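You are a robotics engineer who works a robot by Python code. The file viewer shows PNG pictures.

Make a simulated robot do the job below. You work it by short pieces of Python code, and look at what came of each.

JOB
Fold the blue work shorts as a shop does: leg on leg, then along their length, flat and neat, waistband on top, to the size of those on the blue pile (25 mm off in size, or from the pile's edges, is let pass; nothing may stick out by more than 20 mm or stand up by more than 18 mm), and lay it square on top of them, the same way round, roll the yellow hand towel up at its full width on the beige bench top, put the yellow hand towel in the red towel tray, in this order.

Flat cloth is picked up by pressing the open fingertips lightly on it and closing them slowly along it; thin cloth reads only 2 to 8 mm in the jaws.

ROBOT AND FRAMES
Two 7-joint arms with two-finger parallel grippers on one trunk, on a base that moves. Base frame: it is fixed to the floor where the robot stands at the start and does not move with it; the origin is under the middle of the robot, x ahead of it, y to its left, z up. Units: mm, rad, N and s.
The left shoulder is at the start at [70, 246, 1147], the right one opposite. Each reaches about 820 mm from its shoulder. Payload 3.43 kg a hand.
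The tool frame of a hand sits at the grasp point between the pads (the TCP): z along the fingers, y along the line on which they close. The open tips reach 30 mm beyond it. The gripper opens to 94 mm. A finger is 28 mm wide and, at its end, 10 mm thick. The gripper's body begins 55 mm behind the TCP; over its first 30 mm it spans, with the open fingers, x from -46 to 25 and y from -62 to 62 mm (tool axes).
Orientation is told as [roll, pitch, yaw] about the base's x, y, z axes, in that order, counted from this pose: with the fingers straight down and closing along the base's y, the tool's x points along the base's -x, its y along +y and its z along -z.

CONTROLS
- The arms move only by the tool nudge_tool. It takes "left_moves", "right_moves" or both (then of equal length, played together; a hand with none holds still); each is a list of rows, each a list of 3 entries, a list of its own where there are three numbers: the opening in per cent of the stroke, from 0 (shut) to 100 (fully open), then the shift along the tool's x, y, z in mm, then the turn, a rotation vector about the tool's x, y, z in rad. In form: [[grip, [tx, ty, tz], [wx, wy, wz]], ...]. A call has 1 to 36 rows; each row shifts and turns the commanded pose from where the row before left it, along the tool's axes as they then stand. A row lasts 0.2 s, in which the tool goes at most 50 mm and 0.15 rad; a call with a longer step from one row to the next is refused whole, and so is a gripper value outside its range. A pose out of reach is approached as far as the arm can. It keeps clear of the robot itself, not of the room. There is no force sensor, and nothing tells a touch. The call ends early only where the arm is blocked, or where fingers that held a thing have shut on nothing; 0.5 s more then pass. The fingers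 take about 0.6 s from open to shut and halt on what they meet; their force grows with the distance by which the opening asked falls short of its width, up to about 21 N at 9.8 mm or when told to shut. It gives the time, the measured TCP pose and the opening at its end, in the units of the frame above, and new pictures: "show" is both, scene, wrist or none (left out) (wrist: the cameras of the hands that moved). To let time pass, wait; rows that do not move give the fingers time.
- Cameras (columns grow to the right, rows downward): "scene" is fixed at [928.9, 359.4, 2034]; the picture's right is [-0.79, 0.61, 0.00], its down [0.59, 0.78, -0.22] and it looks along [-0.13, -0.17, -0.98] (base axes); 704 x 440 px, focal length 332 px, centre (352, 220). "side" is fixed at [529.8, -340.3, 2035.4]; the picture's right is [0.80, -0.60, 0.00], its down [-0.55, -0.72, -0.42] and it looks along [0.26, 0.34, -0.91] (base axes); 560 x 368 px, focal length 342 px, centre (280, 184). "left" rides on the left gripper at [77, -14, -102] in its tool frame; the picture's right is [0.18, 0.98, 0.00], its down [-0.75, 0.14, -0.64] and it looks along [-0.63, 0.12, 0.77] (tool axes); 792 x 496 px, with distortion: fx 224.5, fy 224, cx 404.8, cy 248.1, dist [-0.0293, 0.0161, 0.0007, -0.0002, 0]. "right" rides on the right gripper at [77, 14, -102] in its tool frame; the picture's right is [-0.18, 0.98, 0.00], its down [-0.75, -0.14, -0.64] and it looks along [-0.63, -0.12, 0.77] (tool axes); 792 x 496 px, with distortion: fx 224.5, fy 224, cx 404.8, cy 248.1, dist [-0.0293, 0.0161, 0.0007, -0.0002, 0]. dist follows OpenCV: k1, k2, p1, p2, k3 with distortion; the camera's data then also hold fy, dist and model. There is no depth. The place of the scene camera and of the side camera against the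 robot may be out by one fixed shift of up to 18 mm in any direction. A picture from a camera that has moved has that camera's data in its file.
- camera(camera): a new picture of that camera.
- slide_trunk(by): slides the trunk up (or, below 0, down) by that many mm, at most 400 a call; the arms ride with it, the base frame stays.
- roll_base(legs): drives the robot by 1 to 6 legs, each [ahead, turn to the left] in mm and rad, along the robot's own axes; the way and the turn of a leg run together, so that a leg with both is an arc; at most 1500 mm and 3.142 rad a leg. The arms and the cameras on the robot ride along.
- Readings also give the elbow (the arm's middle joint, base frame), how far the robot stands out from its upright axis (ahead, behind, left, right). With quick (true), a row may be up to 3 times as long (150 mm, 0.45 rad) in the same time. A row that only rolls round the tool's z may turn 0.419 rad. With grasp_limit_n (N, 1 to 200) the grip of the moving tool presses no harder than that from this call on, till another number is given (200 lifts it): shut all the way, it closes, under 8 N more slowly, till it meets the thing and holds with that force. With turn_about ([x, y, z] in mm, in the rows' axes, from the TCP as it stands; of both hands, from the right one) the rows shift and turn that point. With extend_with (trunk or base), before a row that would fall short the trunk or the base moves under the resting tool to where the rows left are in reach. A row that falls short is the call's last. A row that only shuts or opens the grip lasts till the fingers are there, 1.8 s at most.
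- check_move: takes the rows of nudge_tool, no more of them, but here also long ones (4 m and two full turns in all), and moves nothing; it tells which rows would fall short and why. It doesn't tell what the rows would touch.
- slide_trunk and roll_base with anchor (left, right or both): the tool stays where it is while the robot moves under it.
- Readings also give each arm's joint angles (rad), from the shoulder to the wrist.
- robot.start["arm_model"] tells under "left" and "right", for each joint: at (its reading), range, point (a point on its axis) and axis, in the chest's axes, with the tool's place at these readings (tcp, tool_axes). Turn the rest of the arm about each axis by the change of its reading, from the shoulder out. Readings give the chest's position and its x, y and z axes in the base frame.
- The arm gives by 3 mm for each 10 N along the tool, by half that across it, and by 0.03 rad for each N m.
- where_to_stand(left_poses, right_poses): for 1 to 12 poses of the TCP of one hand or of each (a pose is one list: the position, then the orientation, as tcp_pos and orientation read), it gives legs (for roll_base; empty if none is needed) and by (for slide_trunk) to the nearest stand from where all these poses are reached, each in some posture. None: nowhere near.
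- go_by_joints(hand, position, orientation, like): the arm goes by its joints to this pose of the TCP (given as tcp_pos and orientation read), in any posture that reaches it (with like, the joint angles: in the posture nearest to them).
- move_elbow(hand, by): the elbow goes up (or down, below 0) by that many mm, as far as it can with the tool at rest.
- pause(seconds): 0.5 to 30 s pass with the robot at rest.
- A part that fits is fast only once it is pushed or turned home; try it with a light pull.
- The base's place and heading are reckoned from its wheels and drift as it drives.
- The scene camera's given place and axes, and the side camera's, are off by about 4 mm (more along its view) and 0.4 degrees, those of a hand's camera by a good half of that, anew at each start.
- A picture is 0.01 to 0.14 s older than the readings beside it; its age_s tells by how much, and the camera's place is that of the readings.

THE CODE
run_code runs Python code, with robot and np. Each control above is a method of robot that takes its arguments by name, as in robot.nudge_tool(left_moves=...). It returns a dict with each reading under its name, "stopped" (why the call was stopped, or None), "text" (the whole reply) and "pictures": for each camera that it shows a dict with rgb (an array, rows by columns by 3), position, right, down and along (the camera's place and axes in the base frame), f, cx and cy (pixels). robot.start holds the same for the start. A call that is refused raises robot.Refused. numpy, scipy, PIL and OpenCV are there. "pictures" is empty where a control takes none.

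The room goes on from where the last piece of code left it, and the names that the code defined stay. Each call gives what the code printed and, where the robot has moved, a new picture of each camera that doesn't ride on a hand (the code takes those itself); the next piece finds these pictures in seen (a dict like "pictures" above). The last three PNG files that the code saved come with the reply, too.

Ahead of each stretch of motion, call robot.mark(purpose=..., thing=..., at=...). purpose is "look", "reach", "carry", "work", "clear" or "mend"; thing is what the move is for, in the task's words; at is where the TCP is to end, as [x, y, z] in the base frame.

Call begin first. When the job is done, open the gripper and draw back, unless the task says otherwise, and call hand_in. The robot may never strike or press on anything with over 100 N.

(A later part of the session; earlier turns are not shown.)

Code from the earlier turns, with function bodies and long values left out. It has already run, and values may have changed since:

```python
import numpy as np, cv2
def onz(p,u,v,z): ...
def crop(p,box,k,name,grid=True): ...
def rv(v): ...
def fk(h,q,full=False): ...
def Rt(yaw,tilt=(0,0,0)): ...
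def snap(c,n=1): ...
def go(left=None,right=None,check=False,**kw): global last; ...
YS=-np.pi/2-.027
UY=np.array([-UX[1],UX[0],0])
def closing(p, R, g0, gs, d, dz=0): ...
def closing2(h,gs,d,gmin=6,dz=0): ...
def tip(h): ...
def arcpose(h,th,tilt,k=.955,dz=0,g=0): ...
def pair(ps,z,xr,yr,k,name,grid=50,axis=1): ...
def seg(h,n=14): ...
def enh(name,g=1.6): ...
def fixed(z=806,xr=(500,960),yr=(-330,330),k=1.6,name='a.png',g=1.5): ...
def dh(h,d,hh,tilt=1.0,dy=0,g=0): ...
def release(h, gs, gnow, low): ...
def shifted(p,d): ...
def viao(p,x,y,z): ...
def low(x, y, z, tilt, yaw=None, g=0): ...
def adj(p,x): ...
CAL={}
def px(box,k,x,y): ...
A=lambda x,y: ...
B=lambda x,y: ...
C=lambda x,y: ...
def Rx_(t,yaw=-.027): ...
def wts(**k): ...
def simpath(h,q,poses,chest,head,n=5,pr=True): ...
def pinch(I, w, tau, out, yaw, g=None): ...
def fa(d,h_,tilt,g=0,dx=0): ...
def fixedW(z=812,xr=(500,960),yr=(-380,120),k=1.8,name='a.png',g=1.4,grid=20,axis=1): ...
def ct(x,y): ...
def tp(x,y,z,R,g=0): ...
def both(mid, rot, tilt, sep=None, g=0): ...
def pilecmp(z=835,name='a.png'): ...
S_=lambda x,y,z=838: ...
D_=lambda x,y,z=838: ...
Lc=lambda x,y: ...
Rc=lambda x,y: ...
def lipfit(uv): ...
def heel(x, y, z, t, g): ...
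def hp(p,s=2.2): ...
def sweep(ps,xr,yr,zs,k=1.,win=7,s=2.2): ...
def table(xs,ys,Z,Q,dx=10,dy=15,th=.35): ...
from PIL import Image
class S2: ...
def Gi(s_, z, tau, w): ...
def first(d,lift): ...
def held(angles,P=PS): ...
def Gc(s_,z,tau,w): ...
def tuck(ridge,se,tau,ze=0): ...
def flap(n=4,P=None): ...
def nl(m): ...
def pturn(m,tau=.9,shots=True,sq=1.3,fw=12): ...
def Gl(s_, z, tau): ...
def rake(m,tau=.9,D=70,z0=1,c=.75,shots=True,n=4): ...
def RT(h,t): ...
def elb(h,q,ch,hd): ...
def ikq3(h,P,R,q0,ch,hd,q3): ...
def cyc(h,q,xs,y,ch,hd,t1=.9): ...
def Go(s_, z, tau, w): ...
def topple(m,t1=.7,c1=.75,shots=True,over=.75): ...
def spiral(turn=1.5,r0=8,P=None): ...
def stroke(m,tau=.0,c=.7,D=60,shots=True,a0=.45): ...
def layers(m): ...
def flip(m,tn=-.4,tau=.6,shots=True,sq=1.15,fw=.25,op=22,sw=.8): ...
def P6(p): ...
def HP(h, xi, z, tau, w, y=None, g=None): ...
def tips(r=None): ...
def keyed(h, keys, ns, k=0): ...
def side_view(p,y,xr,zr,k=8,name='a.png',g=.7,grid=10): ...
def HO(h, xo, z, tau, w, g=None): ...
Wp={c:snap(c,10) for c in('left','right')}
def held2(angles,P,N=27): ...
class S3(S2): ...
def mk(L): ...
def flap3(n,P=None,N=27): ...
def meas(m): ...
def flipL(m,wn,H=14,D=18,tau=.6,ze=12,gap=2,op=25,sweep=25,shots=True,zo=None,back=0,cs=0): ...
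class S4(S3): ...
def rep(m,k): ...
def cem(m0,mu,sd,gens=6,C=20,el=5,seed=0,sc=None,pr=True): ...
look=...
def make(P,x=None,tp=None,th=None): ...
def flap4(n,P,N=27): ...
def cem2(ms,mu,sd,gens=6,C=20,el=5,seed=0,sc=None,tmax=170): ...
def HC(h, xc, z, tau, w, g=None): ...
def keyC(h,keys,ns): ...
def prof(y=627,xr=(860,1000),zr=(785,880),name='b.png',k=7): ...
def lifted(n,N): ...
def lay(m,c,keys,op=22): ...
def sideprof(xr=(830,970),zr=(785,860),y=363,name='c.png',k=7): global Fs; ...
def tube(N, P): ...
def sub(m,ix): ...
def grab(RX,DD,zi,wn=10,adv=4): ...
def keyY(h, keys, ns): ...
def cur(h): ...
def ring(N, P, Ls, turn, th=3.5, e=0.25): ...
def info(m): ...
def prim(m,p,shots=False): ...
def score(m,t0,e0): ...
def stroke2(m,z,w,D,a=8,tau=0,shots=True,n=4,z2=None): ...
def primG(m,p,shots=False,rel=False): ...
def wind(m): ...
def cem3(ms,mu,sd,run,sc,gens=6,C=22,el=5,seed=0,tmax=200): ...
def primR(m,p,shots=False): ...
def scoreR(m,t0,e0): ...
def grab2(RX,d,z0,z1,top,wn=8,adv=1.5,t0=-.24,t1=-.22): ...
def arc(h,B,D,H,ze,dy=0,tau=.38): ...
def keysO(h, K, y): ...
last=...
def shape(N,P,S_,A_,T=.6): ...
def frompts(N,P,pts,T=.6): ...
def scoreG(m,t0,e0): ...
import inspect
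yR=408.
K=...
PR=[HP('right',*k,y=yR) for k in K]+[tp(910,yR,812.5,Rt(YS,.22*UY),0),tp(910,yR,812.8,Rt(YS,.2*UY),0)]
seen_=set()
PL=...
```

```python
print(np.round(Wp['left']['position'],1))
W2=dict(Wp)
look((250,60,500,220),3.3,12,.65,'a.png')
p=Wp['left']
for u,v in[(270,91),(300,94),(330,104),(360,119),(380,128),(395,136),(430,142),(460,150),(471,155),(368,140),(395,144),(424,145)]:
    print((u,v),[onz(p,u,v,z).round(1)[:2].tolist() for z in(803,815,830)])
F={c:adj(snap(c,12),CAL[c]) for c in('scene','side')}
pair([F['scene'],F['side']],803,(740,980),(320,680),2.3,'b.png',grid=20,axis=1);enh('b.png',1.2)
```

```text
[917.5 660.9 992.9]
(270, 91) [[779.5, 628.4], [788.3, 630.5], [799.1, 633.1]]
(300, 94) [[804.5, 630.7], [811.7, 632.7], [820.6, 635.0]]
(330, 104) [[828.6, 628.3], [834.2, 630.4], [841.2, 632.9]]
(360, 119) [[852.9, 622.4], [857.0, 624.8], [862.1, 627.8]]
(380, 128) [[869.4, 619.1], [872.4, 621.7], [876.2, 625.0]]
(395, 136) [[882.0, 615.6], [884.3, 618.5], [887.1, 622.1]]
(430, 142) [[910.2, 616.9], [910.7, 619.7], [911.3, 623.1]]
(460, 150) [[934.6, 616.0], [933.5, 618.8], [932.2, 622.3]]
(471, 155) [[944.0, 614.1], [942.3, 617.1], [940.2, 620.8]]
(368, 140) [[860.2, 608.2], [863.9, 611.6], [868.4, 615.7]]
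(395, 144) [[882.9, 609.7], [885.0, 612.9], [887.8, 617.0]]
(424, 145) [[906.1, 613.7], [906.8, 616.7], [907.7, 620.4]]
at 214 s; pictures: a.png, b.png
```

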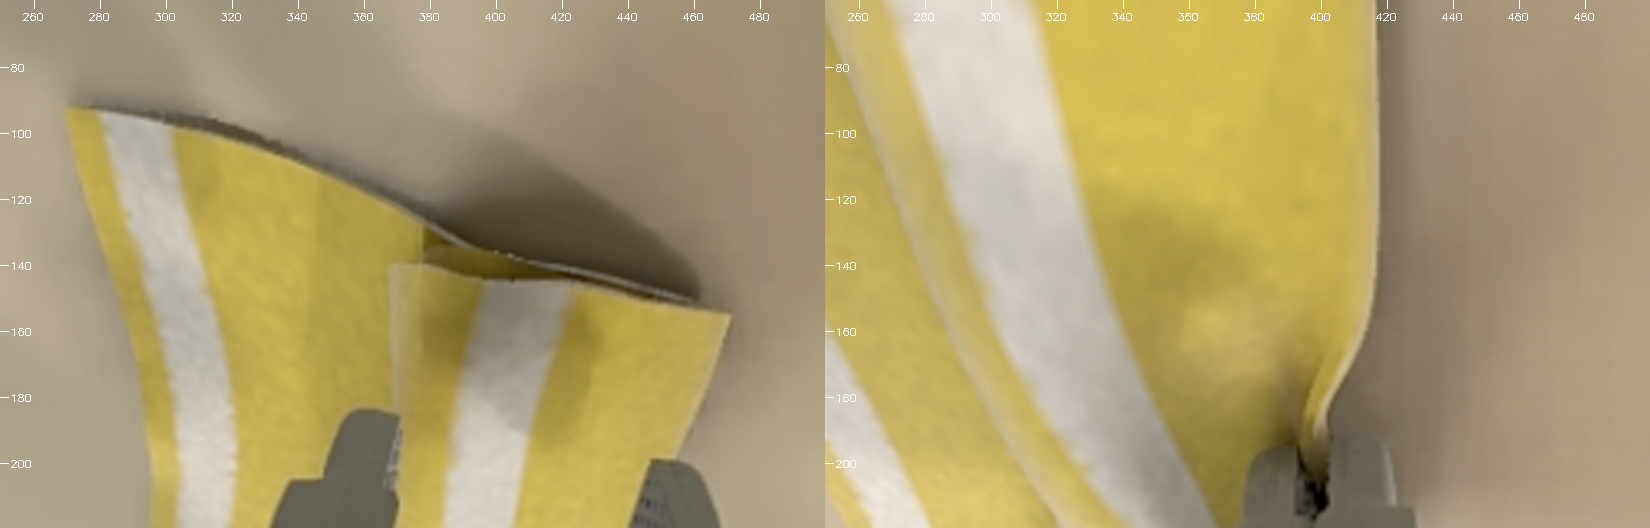

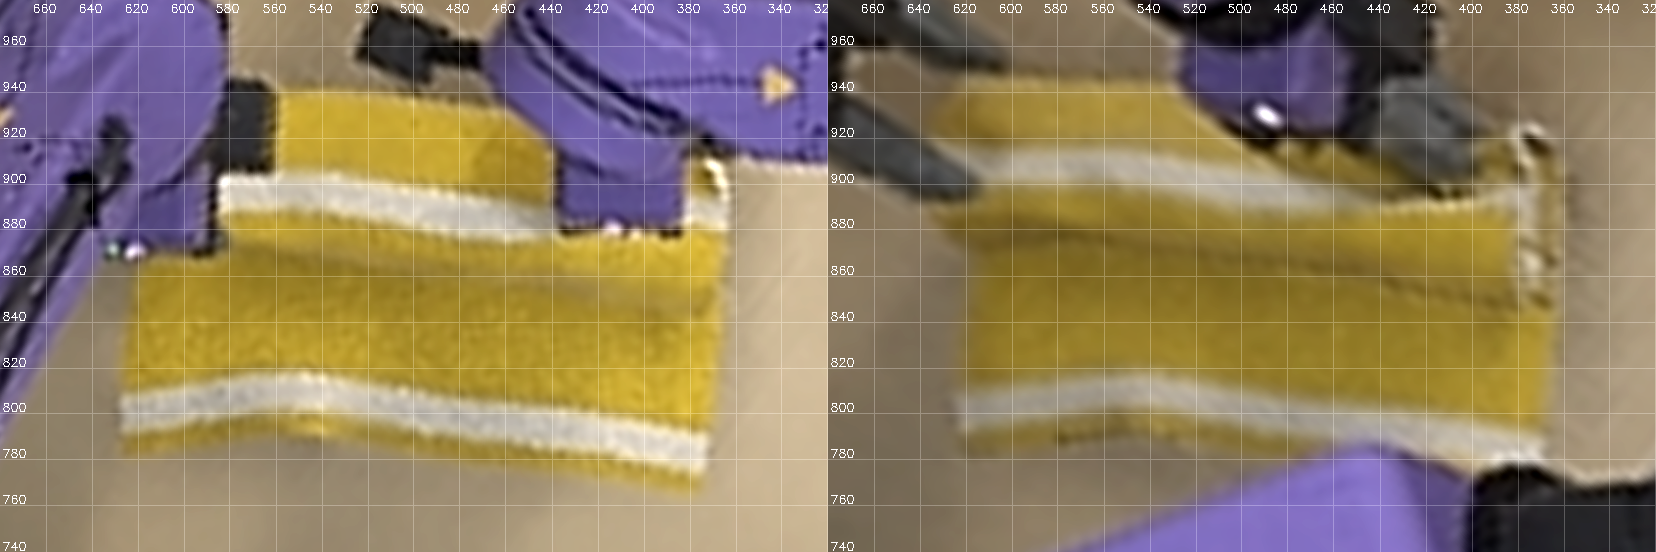

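```python
import time
PQ=mk([(3.5,19,.3,.3,0,.5,.7,1.),(3.5,20,.5,.3,0,.5,.7,1.),(3.5,20,.7,.3,0,.5,.8,1.),(3.5,19,.7,.6,0,.5,.8,1.),(3.5,19,.9,.6,0,.5,.8,1.),(3.5,18,.9,1.,0,.5,.8,1.),(3.5,16,.5,.5,0,.5,.8,1.),(3.5,16,.2,.3,.5,.5,.8,1.),(3.5,18,.3,.3,1.,.5,.8,1.),(3.5,15,0,.3,0,.5,.8,1.)])
XE=672.
sx=lambda x:425-(x-XE)
pts=[(897,824),(910,820),(921,809),(917,805.3),(900,805.2),(886,806.5),(881.5,816),(886,827),(898,832),(912,834),(926,829),(934,817),(928,804),(915,801.75),(900,801.75),(890,801.75)]
m=frompts(27,PQ,[(sx(x),z-800) for x,z in pts])
def gI(x,z,t,w): return Gi(sx(x),z-800,t,w)
def gO(x,z,t,w): return Go(sx(x),z-800,t,w)
def gC(x,z,t,w): return Gc(sx(x),z-800,t,w)
def marc(m,x,z,t,B,D,H,ze,tau=.36,w=0):
    c=x+B
    for k in [(x+B*.55,z+5,t*.7),(c,z+14,-.04),(c-.1*D,800+H*.78,.06),(c-.3*D,800+H*.97,.16),(c-.56*D,800+H,.27),(c-.79*D,800+H*.62+(ze-800)*.38,tau-.04),(c-.94*D,800+H*.25+(ze-800)*.75,tau),(c-D,ze,tau)]: m.move(gC(*k,w),.2)
    m.move(m.c,.15)
T0=time.time();info(m)
m.put(gI(910,840,-.22,41))
for k in [(911,823,-.23,41),(911,815.5,-.23,40),(912,814,-.23,32),(915.5,812.5,-.22,24),(920.5,811.3,-.22,16.5),(925,810.6,-.22,10)]: m.move(gI(*k),.15)
m.move(gC(930,810,-.2,0),.3);m.shot();print(m.g[:,3].round(1))
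marc(m,930,810,-.2,44,85,43,820);m.shot()
for k in [(888,821,.27,12),(884,820.5,.16,21),(879,821.5,.05,29),(876,826,0,34),(879,839,-.04,36),(897,850,-.1,38),(920,852,-.16,40)]: m.move(gO(*k),.18)
m.move(m.c,.3);m.shot();info(m)
for k in [(908,840,-.24,43),(909,826,-.26,43),(909,817.5,-.26,42),(910,816,-.26,34),(913.5,814.8,-.25,26),(918.5,814,-.24,18),(923,813.5,-.23,11.5)]: m.move(gI(*k),.15)
m.move(gC(928.5,812.6,-.2,0),.3);m.shot();print(m.g[:,3].round(1))
marc(m,928.5,812.6,-.2,54,96,47,822);m.shot()
for k in [(893,826,.28,19),(894,828,.17,28),(895,836,.06,36),(897,848,-.03,40),(910,856,-.11,44),(930,856,-.18,47)]: m.move(gO(*k),.18)
m.move(m.c,.4);m.shot();info(m);print(wind(m).round(2),time.time()-T0)
m.draw('a.png',x0=110,W=130,H=62,k=1.3);m25=m
```

```text
turns [1.   1.01 1.32 1.22 1.47 1.27 1.46 1.47 1.47 0.99] W [61. 59. 58. 54. 67. 54. 67. 67. 68. 68.] top [24. 24. 26. 27. 17. 27. 17. 16. 14. 13.] left [302. 300. 296. 296. 296. 296. 296. 296. 295. 311.]
[12.5  9.7 10.7 14.5 10.6  4.3 13.9 13.4 -0.  -0. ]
turns [0.99 0.99 1.54 0.99 1.5  1.36 1.49 1.57 1.47 1.  ] W [60. 93. 65. 63. 65. 79. 66. 67. 68. 67.] top [22. 19. 28. 16. 27. 23. 26. 27. 14. 12.] left [313. 263. 254. 312. 254. 249. 255. 251. 296. 312.]
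[-0.  -0.  13.8 -0.  13.  14.3 14.7 16.6 -0.  -0. ]
turns [0.99 0.99 2.   1.   2.   1.48 2.   2.05 1.47 0.99] W [60. 98. 72. 67. 74. 74. 64. 72. 68. 67.] top [25. 14. 22. 14. 22. 23. 27. 29. 14. 16.] left [312. 263. 198. 311. 198. 198. 208. 209. 295. 312.]
[1.16 1.24 2.2  1.24 2.21 1.75 2.19 2.24 1.65 1.22] 9.751147747039795
at 214 s; pictures: a.png
```

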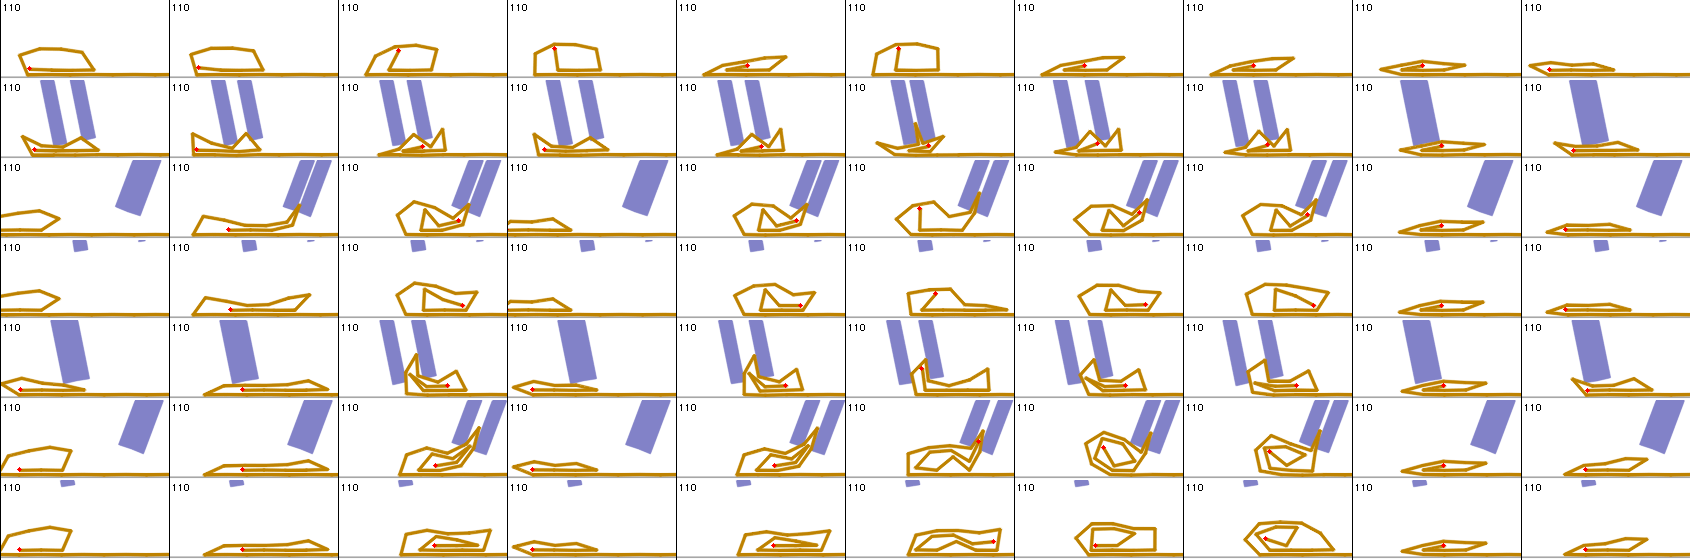

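```python
yL=580.
K=[(902,851,-.22,45),(912,838,-.25,44),(913,825,-.26,43),(913,816.5,-.26,42),(914,815,-.26,34),(917.5,813.8,-.25,26),(922.5,813,-.24,18),(927,812.5,-.23,11.5)]
PL=[HP('left',*k,y=yL) for k in K]+[tp(932.5,yL,811.3,Rt(YS,.22*UY),0),tp(932.5,yL,811.6,Rt(YS,.2*UY),0)]
robot.mark(purpose="reach",thing="yellow hand towel",at=[float(v) for v in PL[-1][0].round()])
go(PL,None,check=True)
r=go(PL,None);tips()
look();prof(618,(840,980),(780,870))
pair([Wp['left'],Wp['right']],815,(760,970),(340,650),2.6,'c.png',grid=10,axis=1)
```

```text
left_moves 10 max step 23.6 0.04
every row is in reach
t 216.3 stopped None base [507.0, 232.7, 0.37]
  left [937.2, 578.7, 841.3] [-0.201, 0.002, -1.599] w 8.6 q [1.742, 0.113, 0.442, 1.21, -0.422, -1.045, -1.131] meas-cmd [-1.26 -1.14  0.3 ]
  right [915.5, 406.7, 843.0] [-0.197, 0.002, -1.597] w 4.6 q [0.993, 0.225, 1.689, 1.339, 0.695, 1.73, -0.614] meas-cmd [-0.46 -1.14  0.8 ]
   left near tip [927.  579.  812.8] far tip [935.4 578.8 811. ] w 8.6 elbow [745.0, 608.0, 1270.0]
   right near tip [907.4 407.  814. ] far tip [911.9 406.9 813.1] w 4.6 elbow [900.0, 80.0, 1093.0]
at 216 s; pictures: scene, side, a.png, b.png, c.png
```

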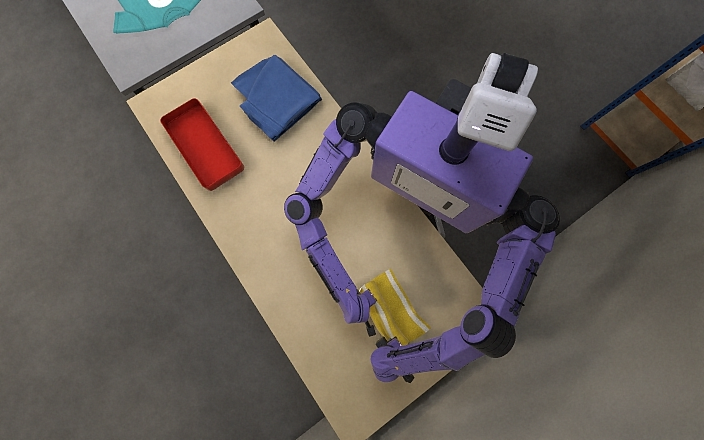

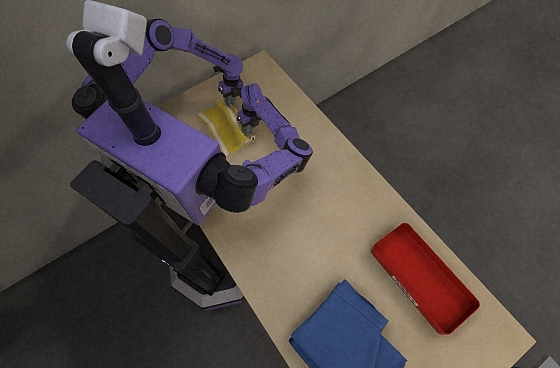

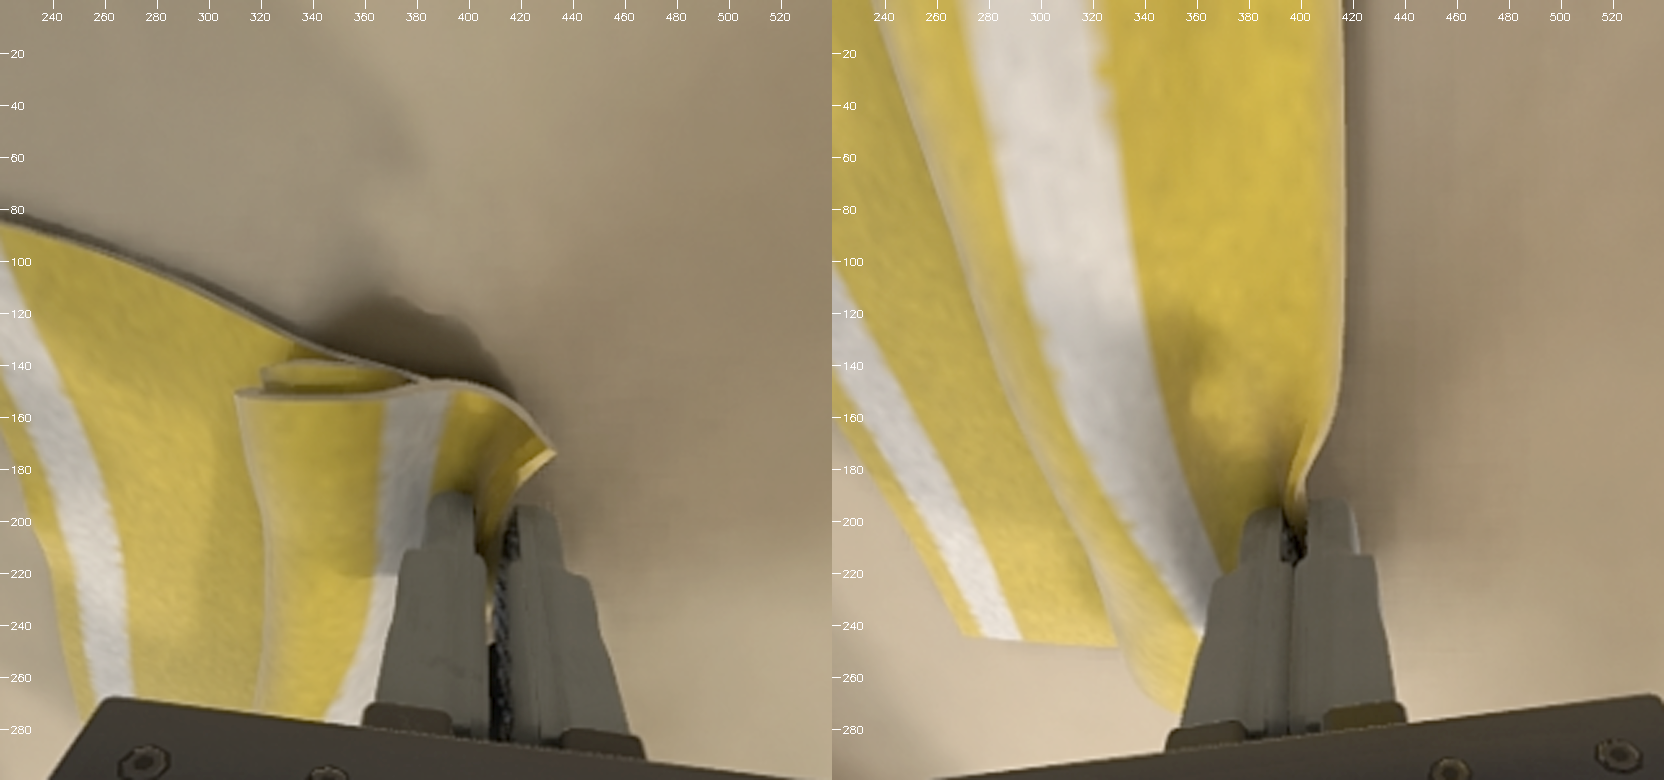

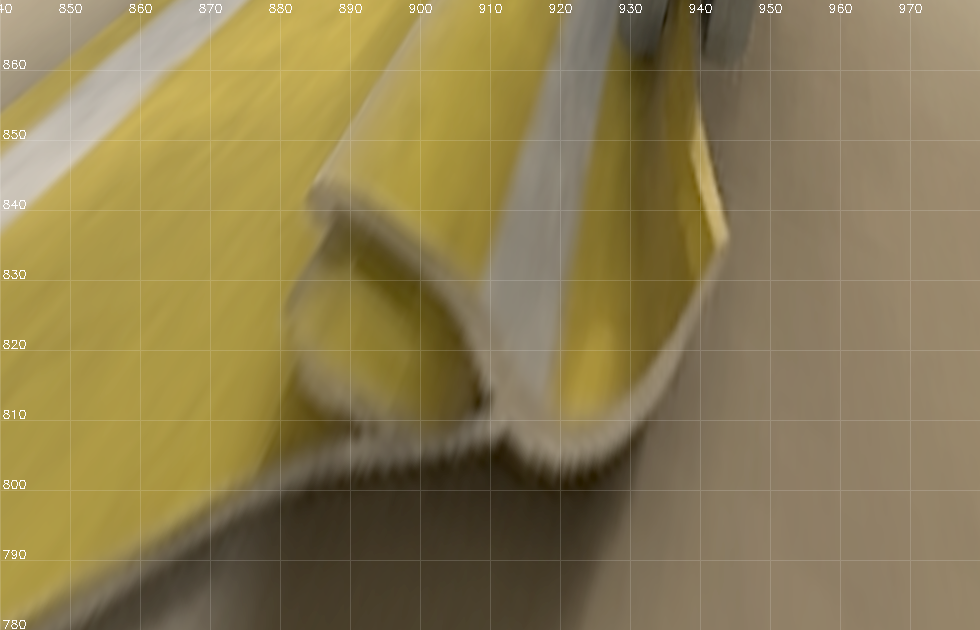

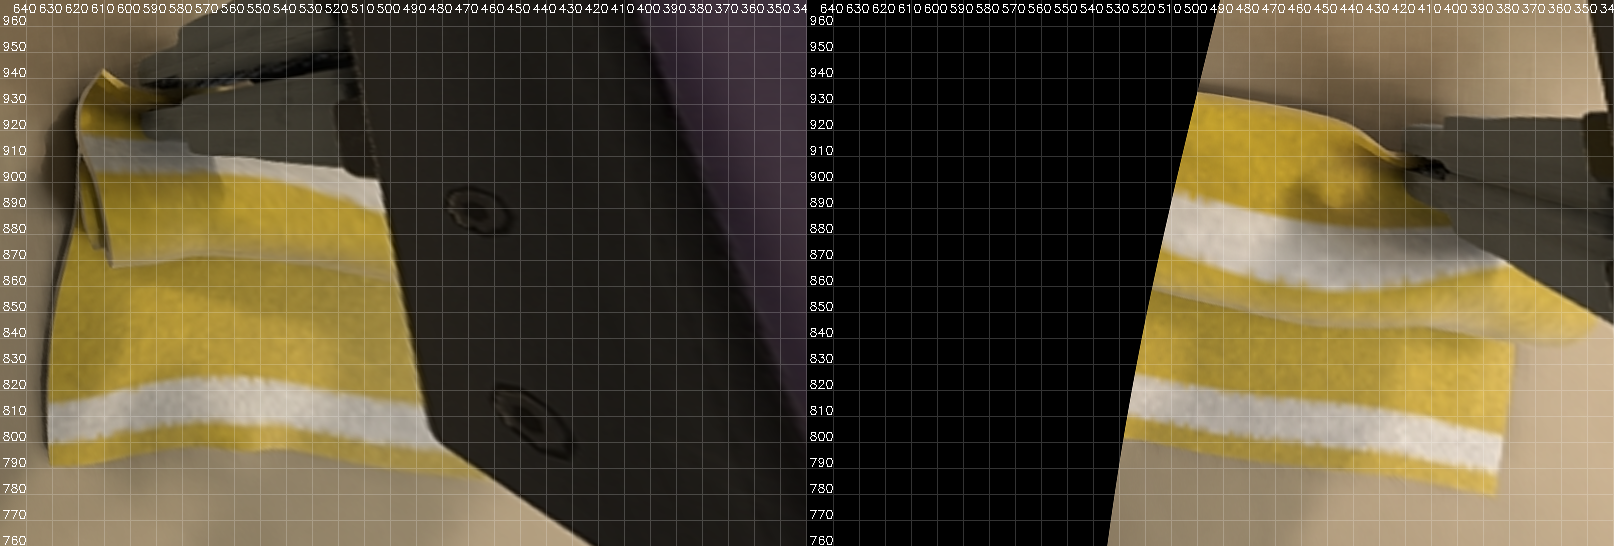

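```python
def path(h,K):
    return [tp(x,y,z,Rt(YS,-t*UY),0) for x,y,z,t in K]
PL=path('left',[(950,579.5,815,-.16),(974,579,820,-.1),(992,578.5,827,-.03),(986,579,839,.05),(970,580,848,.13),(950,581,851,.2),(932,582,850,.26)])
PR=path('right',[(933,407.5,816,-.16),(964,407,820,-.1),(987,406.5,827,-.03),(981,407,839,.05),(965,408,848,.13),(945,409,851,.2),(927,410,850,.26)])
robot.mark(purpose="work",thing="yellow hand towel",at=[float(v) for v in PL[-1][0].round()])
go(PL,PR,check=True)
r=go(PL,PR);tips()
look();prof(620,(870,1010),(780,880))
pair([Wp['left'],Wp['right']],815,(800,1010),(340,650),2.6,'c.png',grid=10,axis=1)
```

```text
left_moves 7 max step 22.8 0.08
right_moves 7 max step 29.5 0.08
every row is in reach
t 218.3 stopped None base [507.0, 232.7, 0.37]
  left [923.1, 581.8, 879.3] [0.262, -0.002, -1.602] w 8.6 q [2.086, 0.077, 0.192, 1.765, -0.829, -0.157, -1.077] meas-cmd [-1.19 -0.41  0.31]
  right [919.0, 409.5, 879.5] [0.257, 0.002, -1.597] w 4.3 q [1.133, 0.237, 1.506, 1.616, 0.318, 1.808, -0.291] meas-cmd [-0.29 -0.71  0.51]
   left near tip [926.7 581.6 849.2] far tip [935.  581.4 851.4] w 8.6 elbow [724.0, 597.0, 1363.0]
   right near tip [924.5 409.4 849.9] far tip [928.7 409.3 851. ] w 4.3 elbow [917.0, 83.0, 1122.0]
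at 219 s; pictures: scene, side, a.png, b.png, c.png
```

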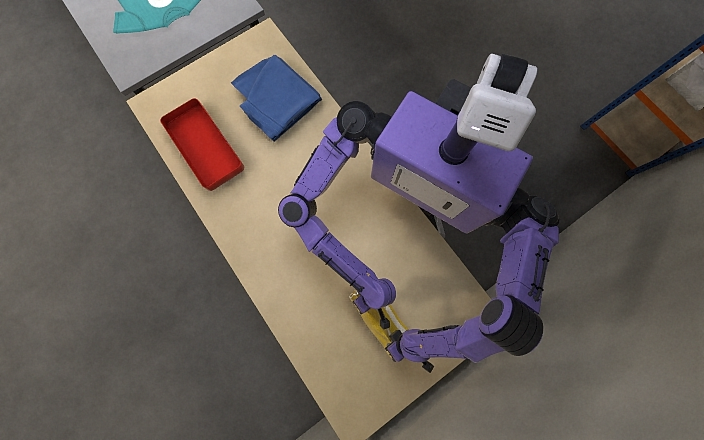

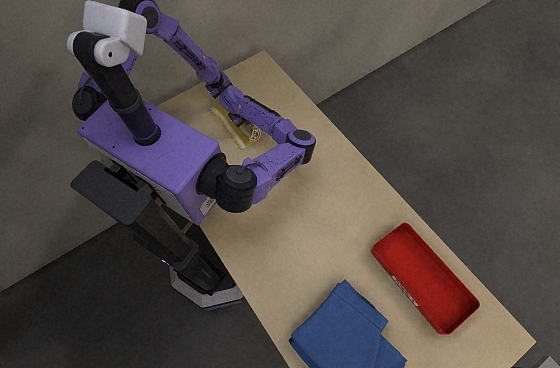

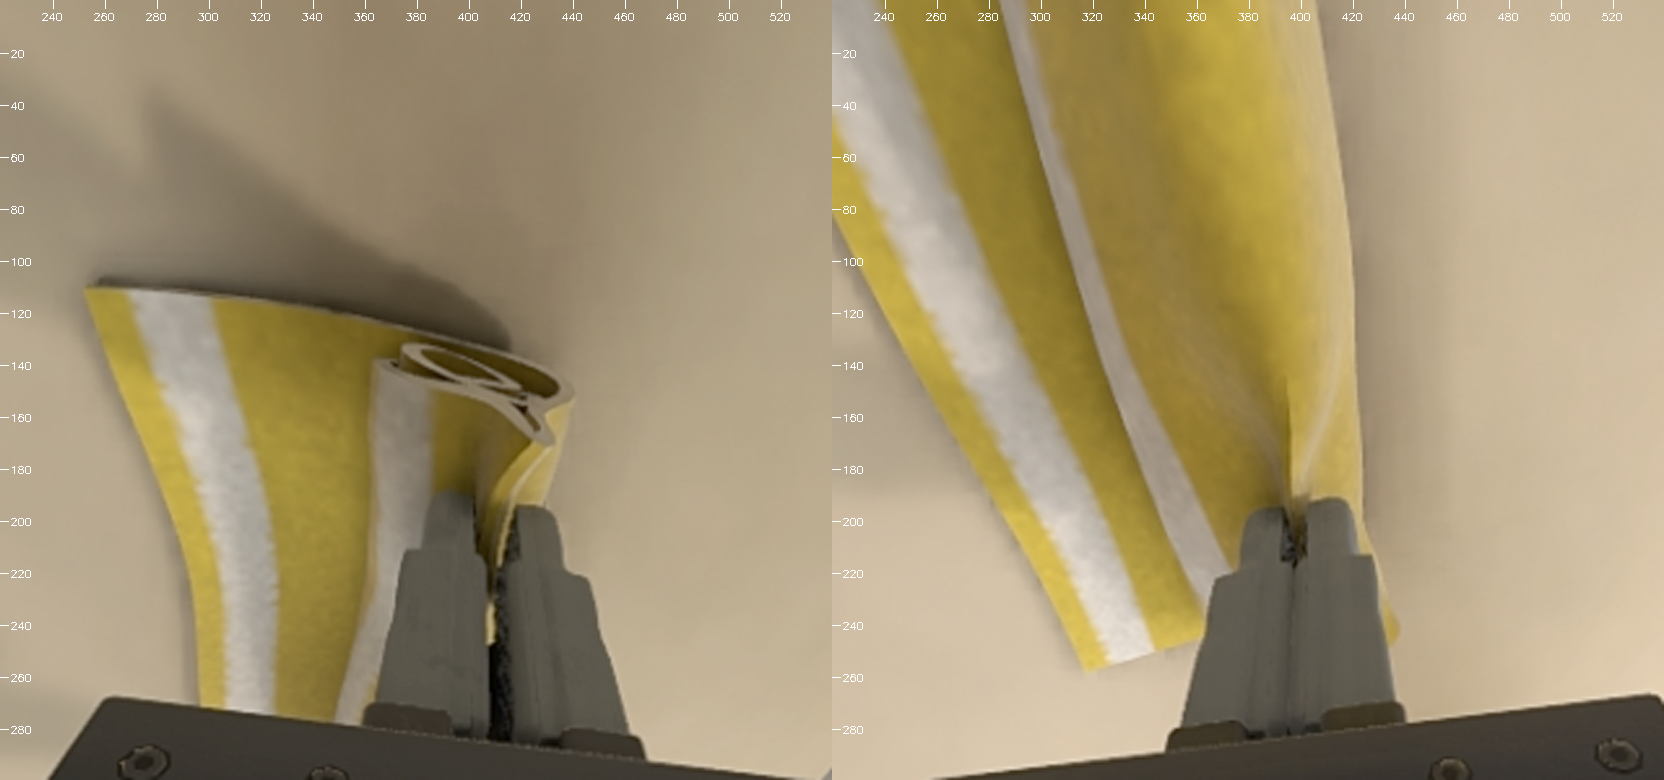

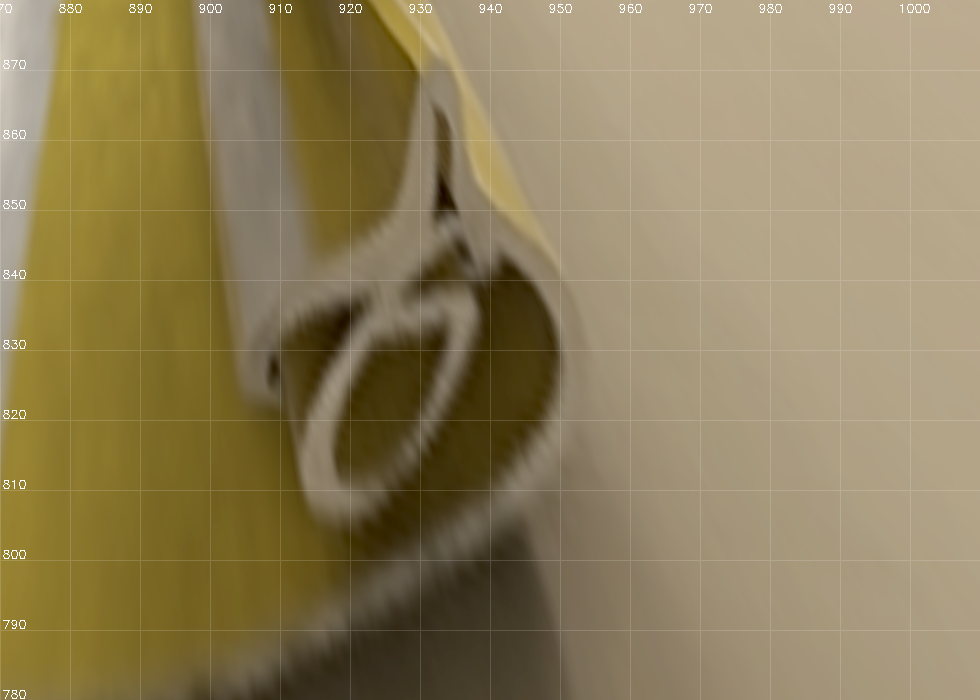

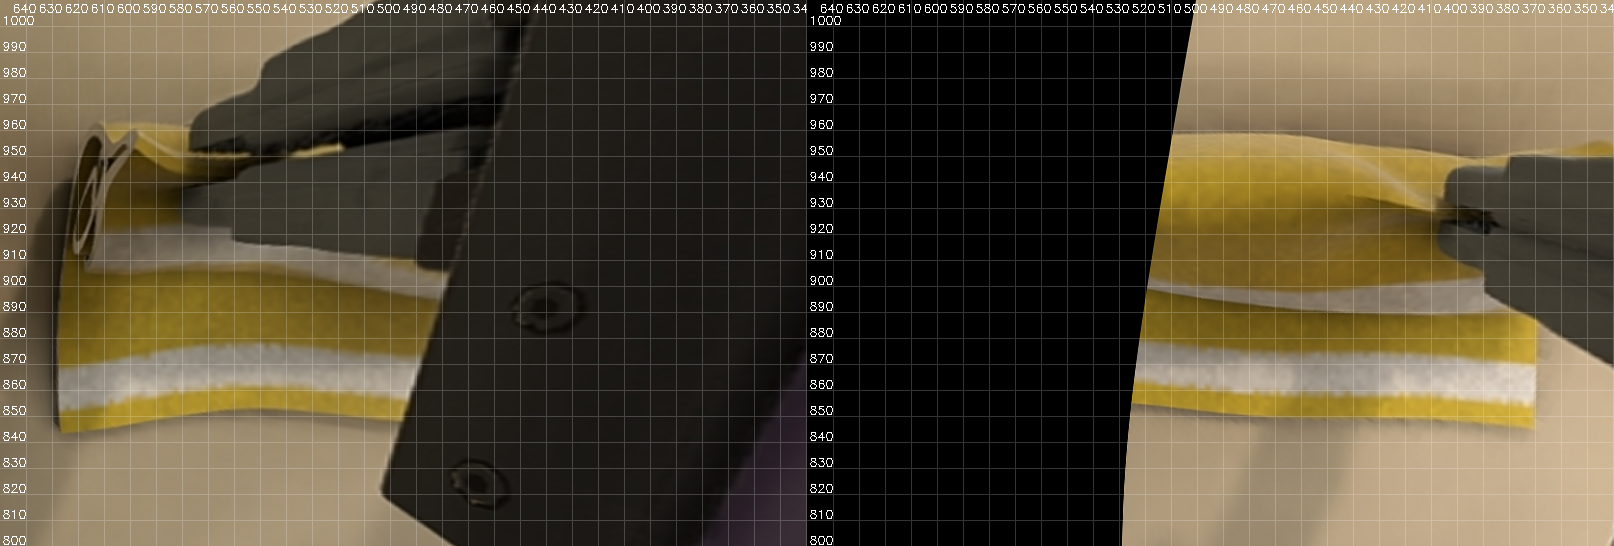

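```python
p=snap('left',24);crop(p,(350,115,455,185),15,'a.png');enh('a.png',1.0)
im=np.array(Image.open('a.png'))/255.;Image.fromarray(np.uint8(255*np.clip(im*1.5,0,1)**.65)).save('a.png')
Fs=adj(snap('side',30),CAL['side']);side_view(Fs,366,(870,990),(785,890),k=7,name='b.png',g=.8)
```

```text
at 219 s; pictures: a.png, b.png
```

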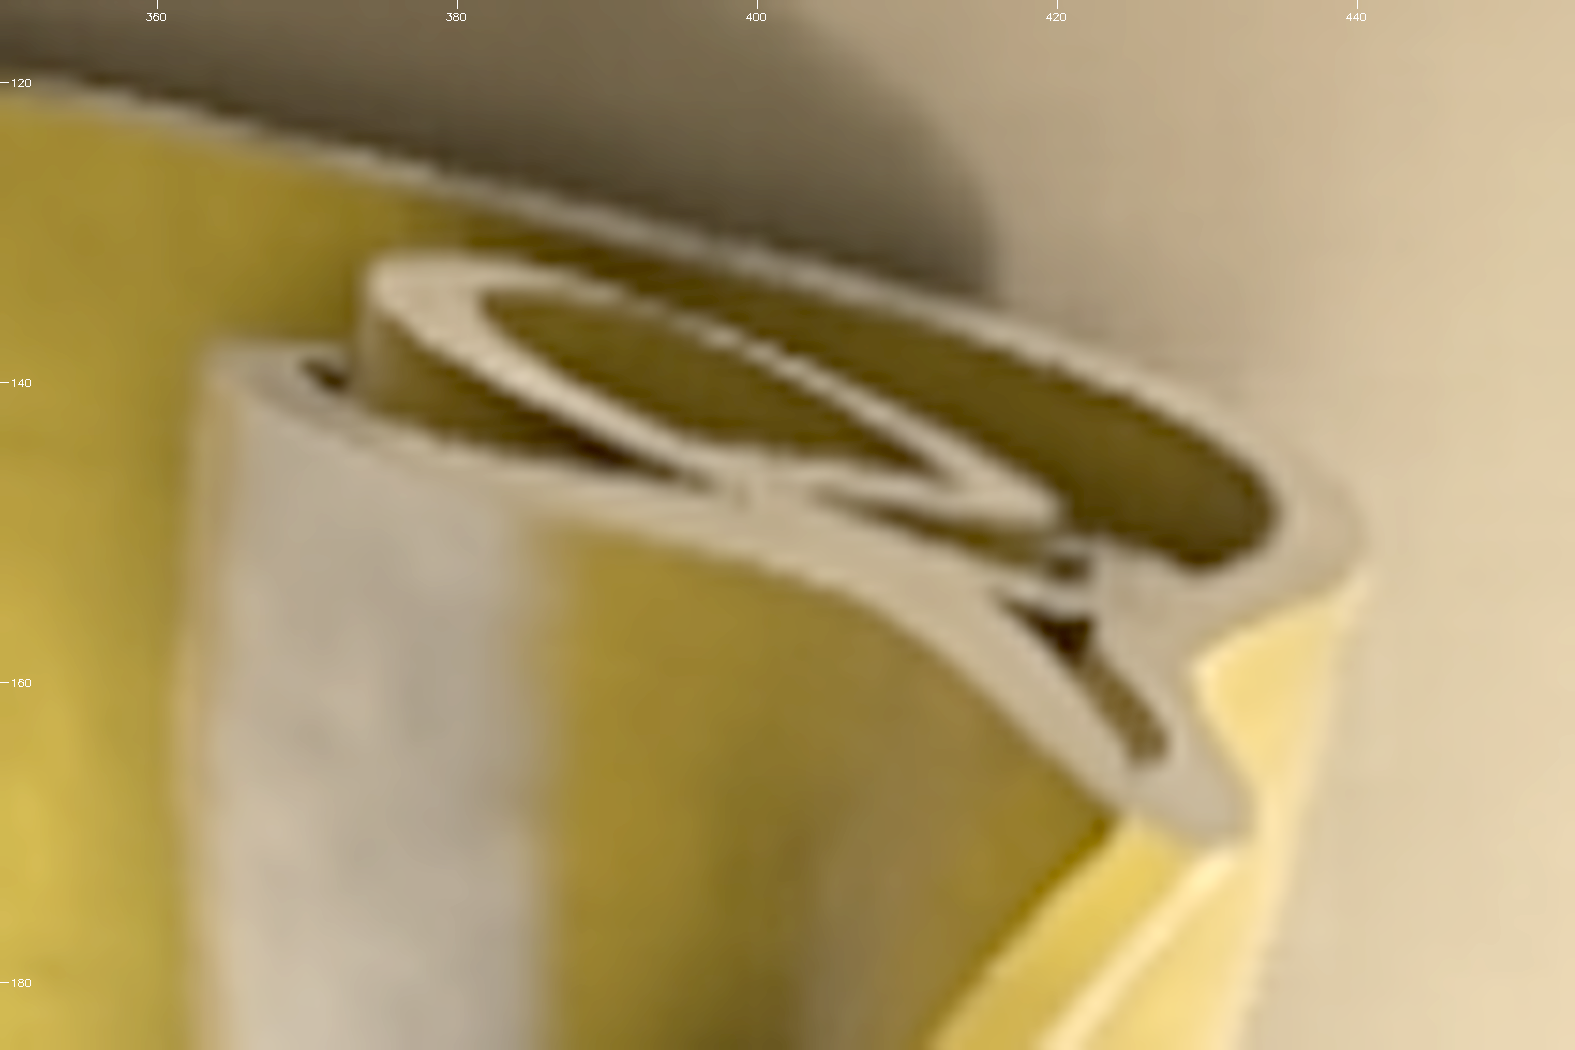

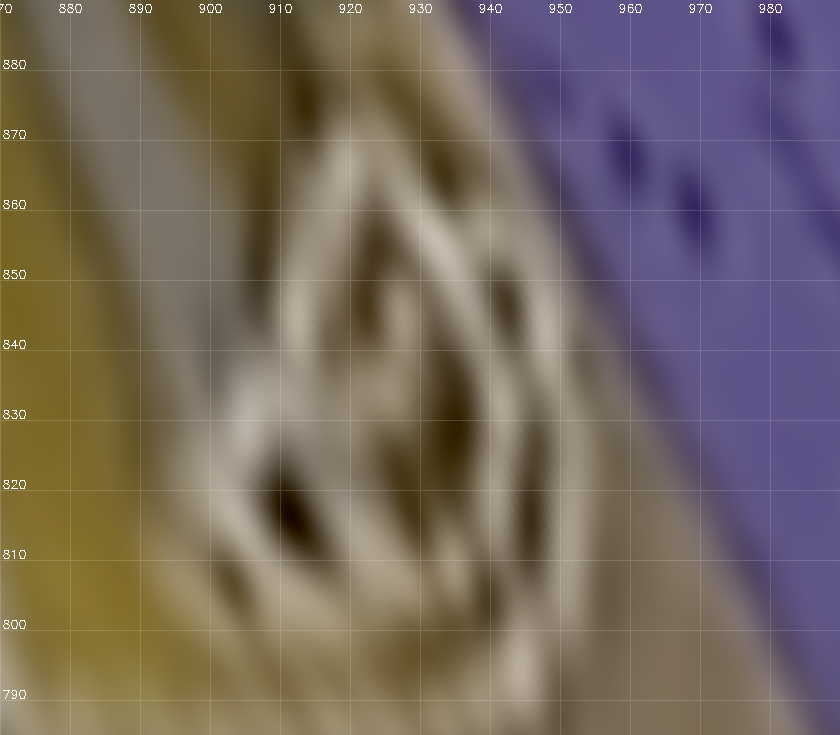

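```python
PL=path('left',[(914,583,848,.29),(897,584,843,.32),(883,584.5,836,.34),(873,585,829,.35),(870,585,826,.35)])
PR=path('right',[(909,411,848,.29),(892,412,843,.32),(877,412.5,836,.34),(867,413,829,.35),(864,413,826,.35)])
r_=go(PL,PR,check=True)
```

```text
left_moves 5 max step 19.0 0.03
right_moves 5 max step 19.0 0.03
every row is in reach
at 219 s; pictures: scene, side
```

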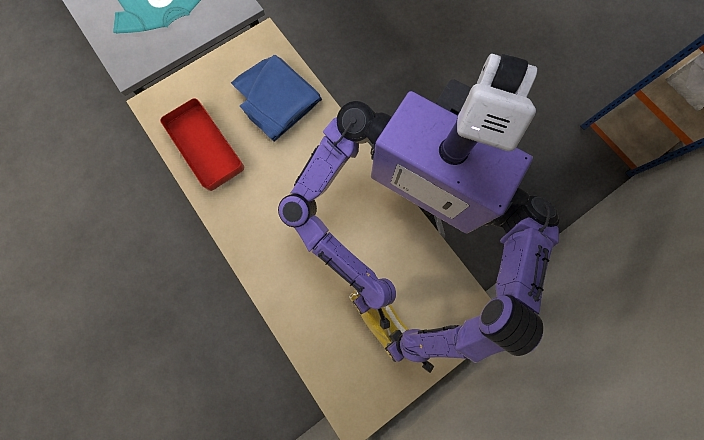

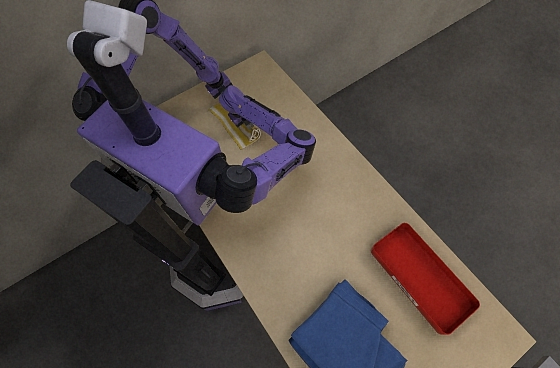

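```python
q=np.array([2.086,0.077,0.192,1.765,-0.829,-0.157,-1.077])
ch=np.array(last['chest_pos']) if 'chest_pos' in last else None
print([k for k in last if 'chest' in k or 'base' in k]); 
for k in last:
    if 'chest' in k or 'base' in k: print(k,last[k])
```

```text
['chest position', 'chest axes']
chest position [505.8, 230.6, 1246.2]
chest axes [[0.9327, 0.3607, -0.0002], [-0.3607, 0.9327, -0.0002], [0.0001, 0.0003, 1.0]]
at 219 s; pictures: none, as the robot has not moved
```

```python
ch=np.array(last['chest position']);hd=0.369
print(np.round(rv([0,0,hd])@fk('left',q)[0]+ch,1))
_=simpath('left',q,[(p+30*R[:,2],R) for p,R,g in PL],ch,hd)
```

```text
[922.9 582.1 879.6]
    left [914. 583. 848.] [ 2.12  0.    0.12  1.85 -0.85 -0.   -1.07] err 0.0 elbow [ 728.29  577.9  1371.21]
    left [897. 584. 843.] [ 2.13 -0.08  0.04  1.92 -0.84  0.16 -1.1 ] err 0.0 elbow [ 734.35  556.69 1372.99]
    left [883.  584.5 836. ] [ 2.11 -0.14 -0.01  1.96 -0.82  0.29 -1.15] err 0.0 elbow [ 740.21  541.39 1368.79]
    left [873. 585. 829.] [ 2.09 -0.18 -0.04  1.98 -0.8   0.36 -1.18] err 0.0 elbow [ 744.59  533.19 1362.81]
    left [870. 585. 826.] [ 2.08 -0.19 -0.05  1.99 -0.8   0.38 -1.19] err 0.0 elbow [ 746.05  531.4  1360.2 ]
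at 219 s; pictures: none, as the robot has not moved
```

```python
robot.mark(purpose="work",thing="yellow hand towel",at=[float(v) for v in PL[-1][0].round()])
r=go(PL,PR);tips()
look();prof(622,(820,960),(780,880))
pair([Wp['left'],Wp['right']],815,(780,990),(340,650),2.6,'c.png',grid=10,axis=1)
```

```text
t 220.1 stopped None base [507.0, 232.7, 0.37]
  left [858.8, 584.4, 854.7] [0.356, -0.002, -1.602] w 8.9 q [2.084, -0.218, -0.065, 1.995, -0.838, 0.415, -1.145] meas-cmd [-0.92 -0.88  0.52]
  right [853.7, 412.5, 855.1] [0.353, -0.002, -1.599] w 4.3 q [1.105, 0.136, 1.368, 1.682, 0.161, 1.88, -0.099] meas-cmd [-0.02 -0.78  0.92]
   left near tip [865.1 584.1 825. ] far tip [873.4 583.9 828.1] w 8.9 elbow [748.0, 523.0, 1360.0]
   right near tip [862.  412.2 826.2] far tip [866.1 412.1 827.7] w 4.3 elbow [903.0, 109.0, 1110.0]
at 220 s; pictures: scene, side, a.png, b.png, c.png
```

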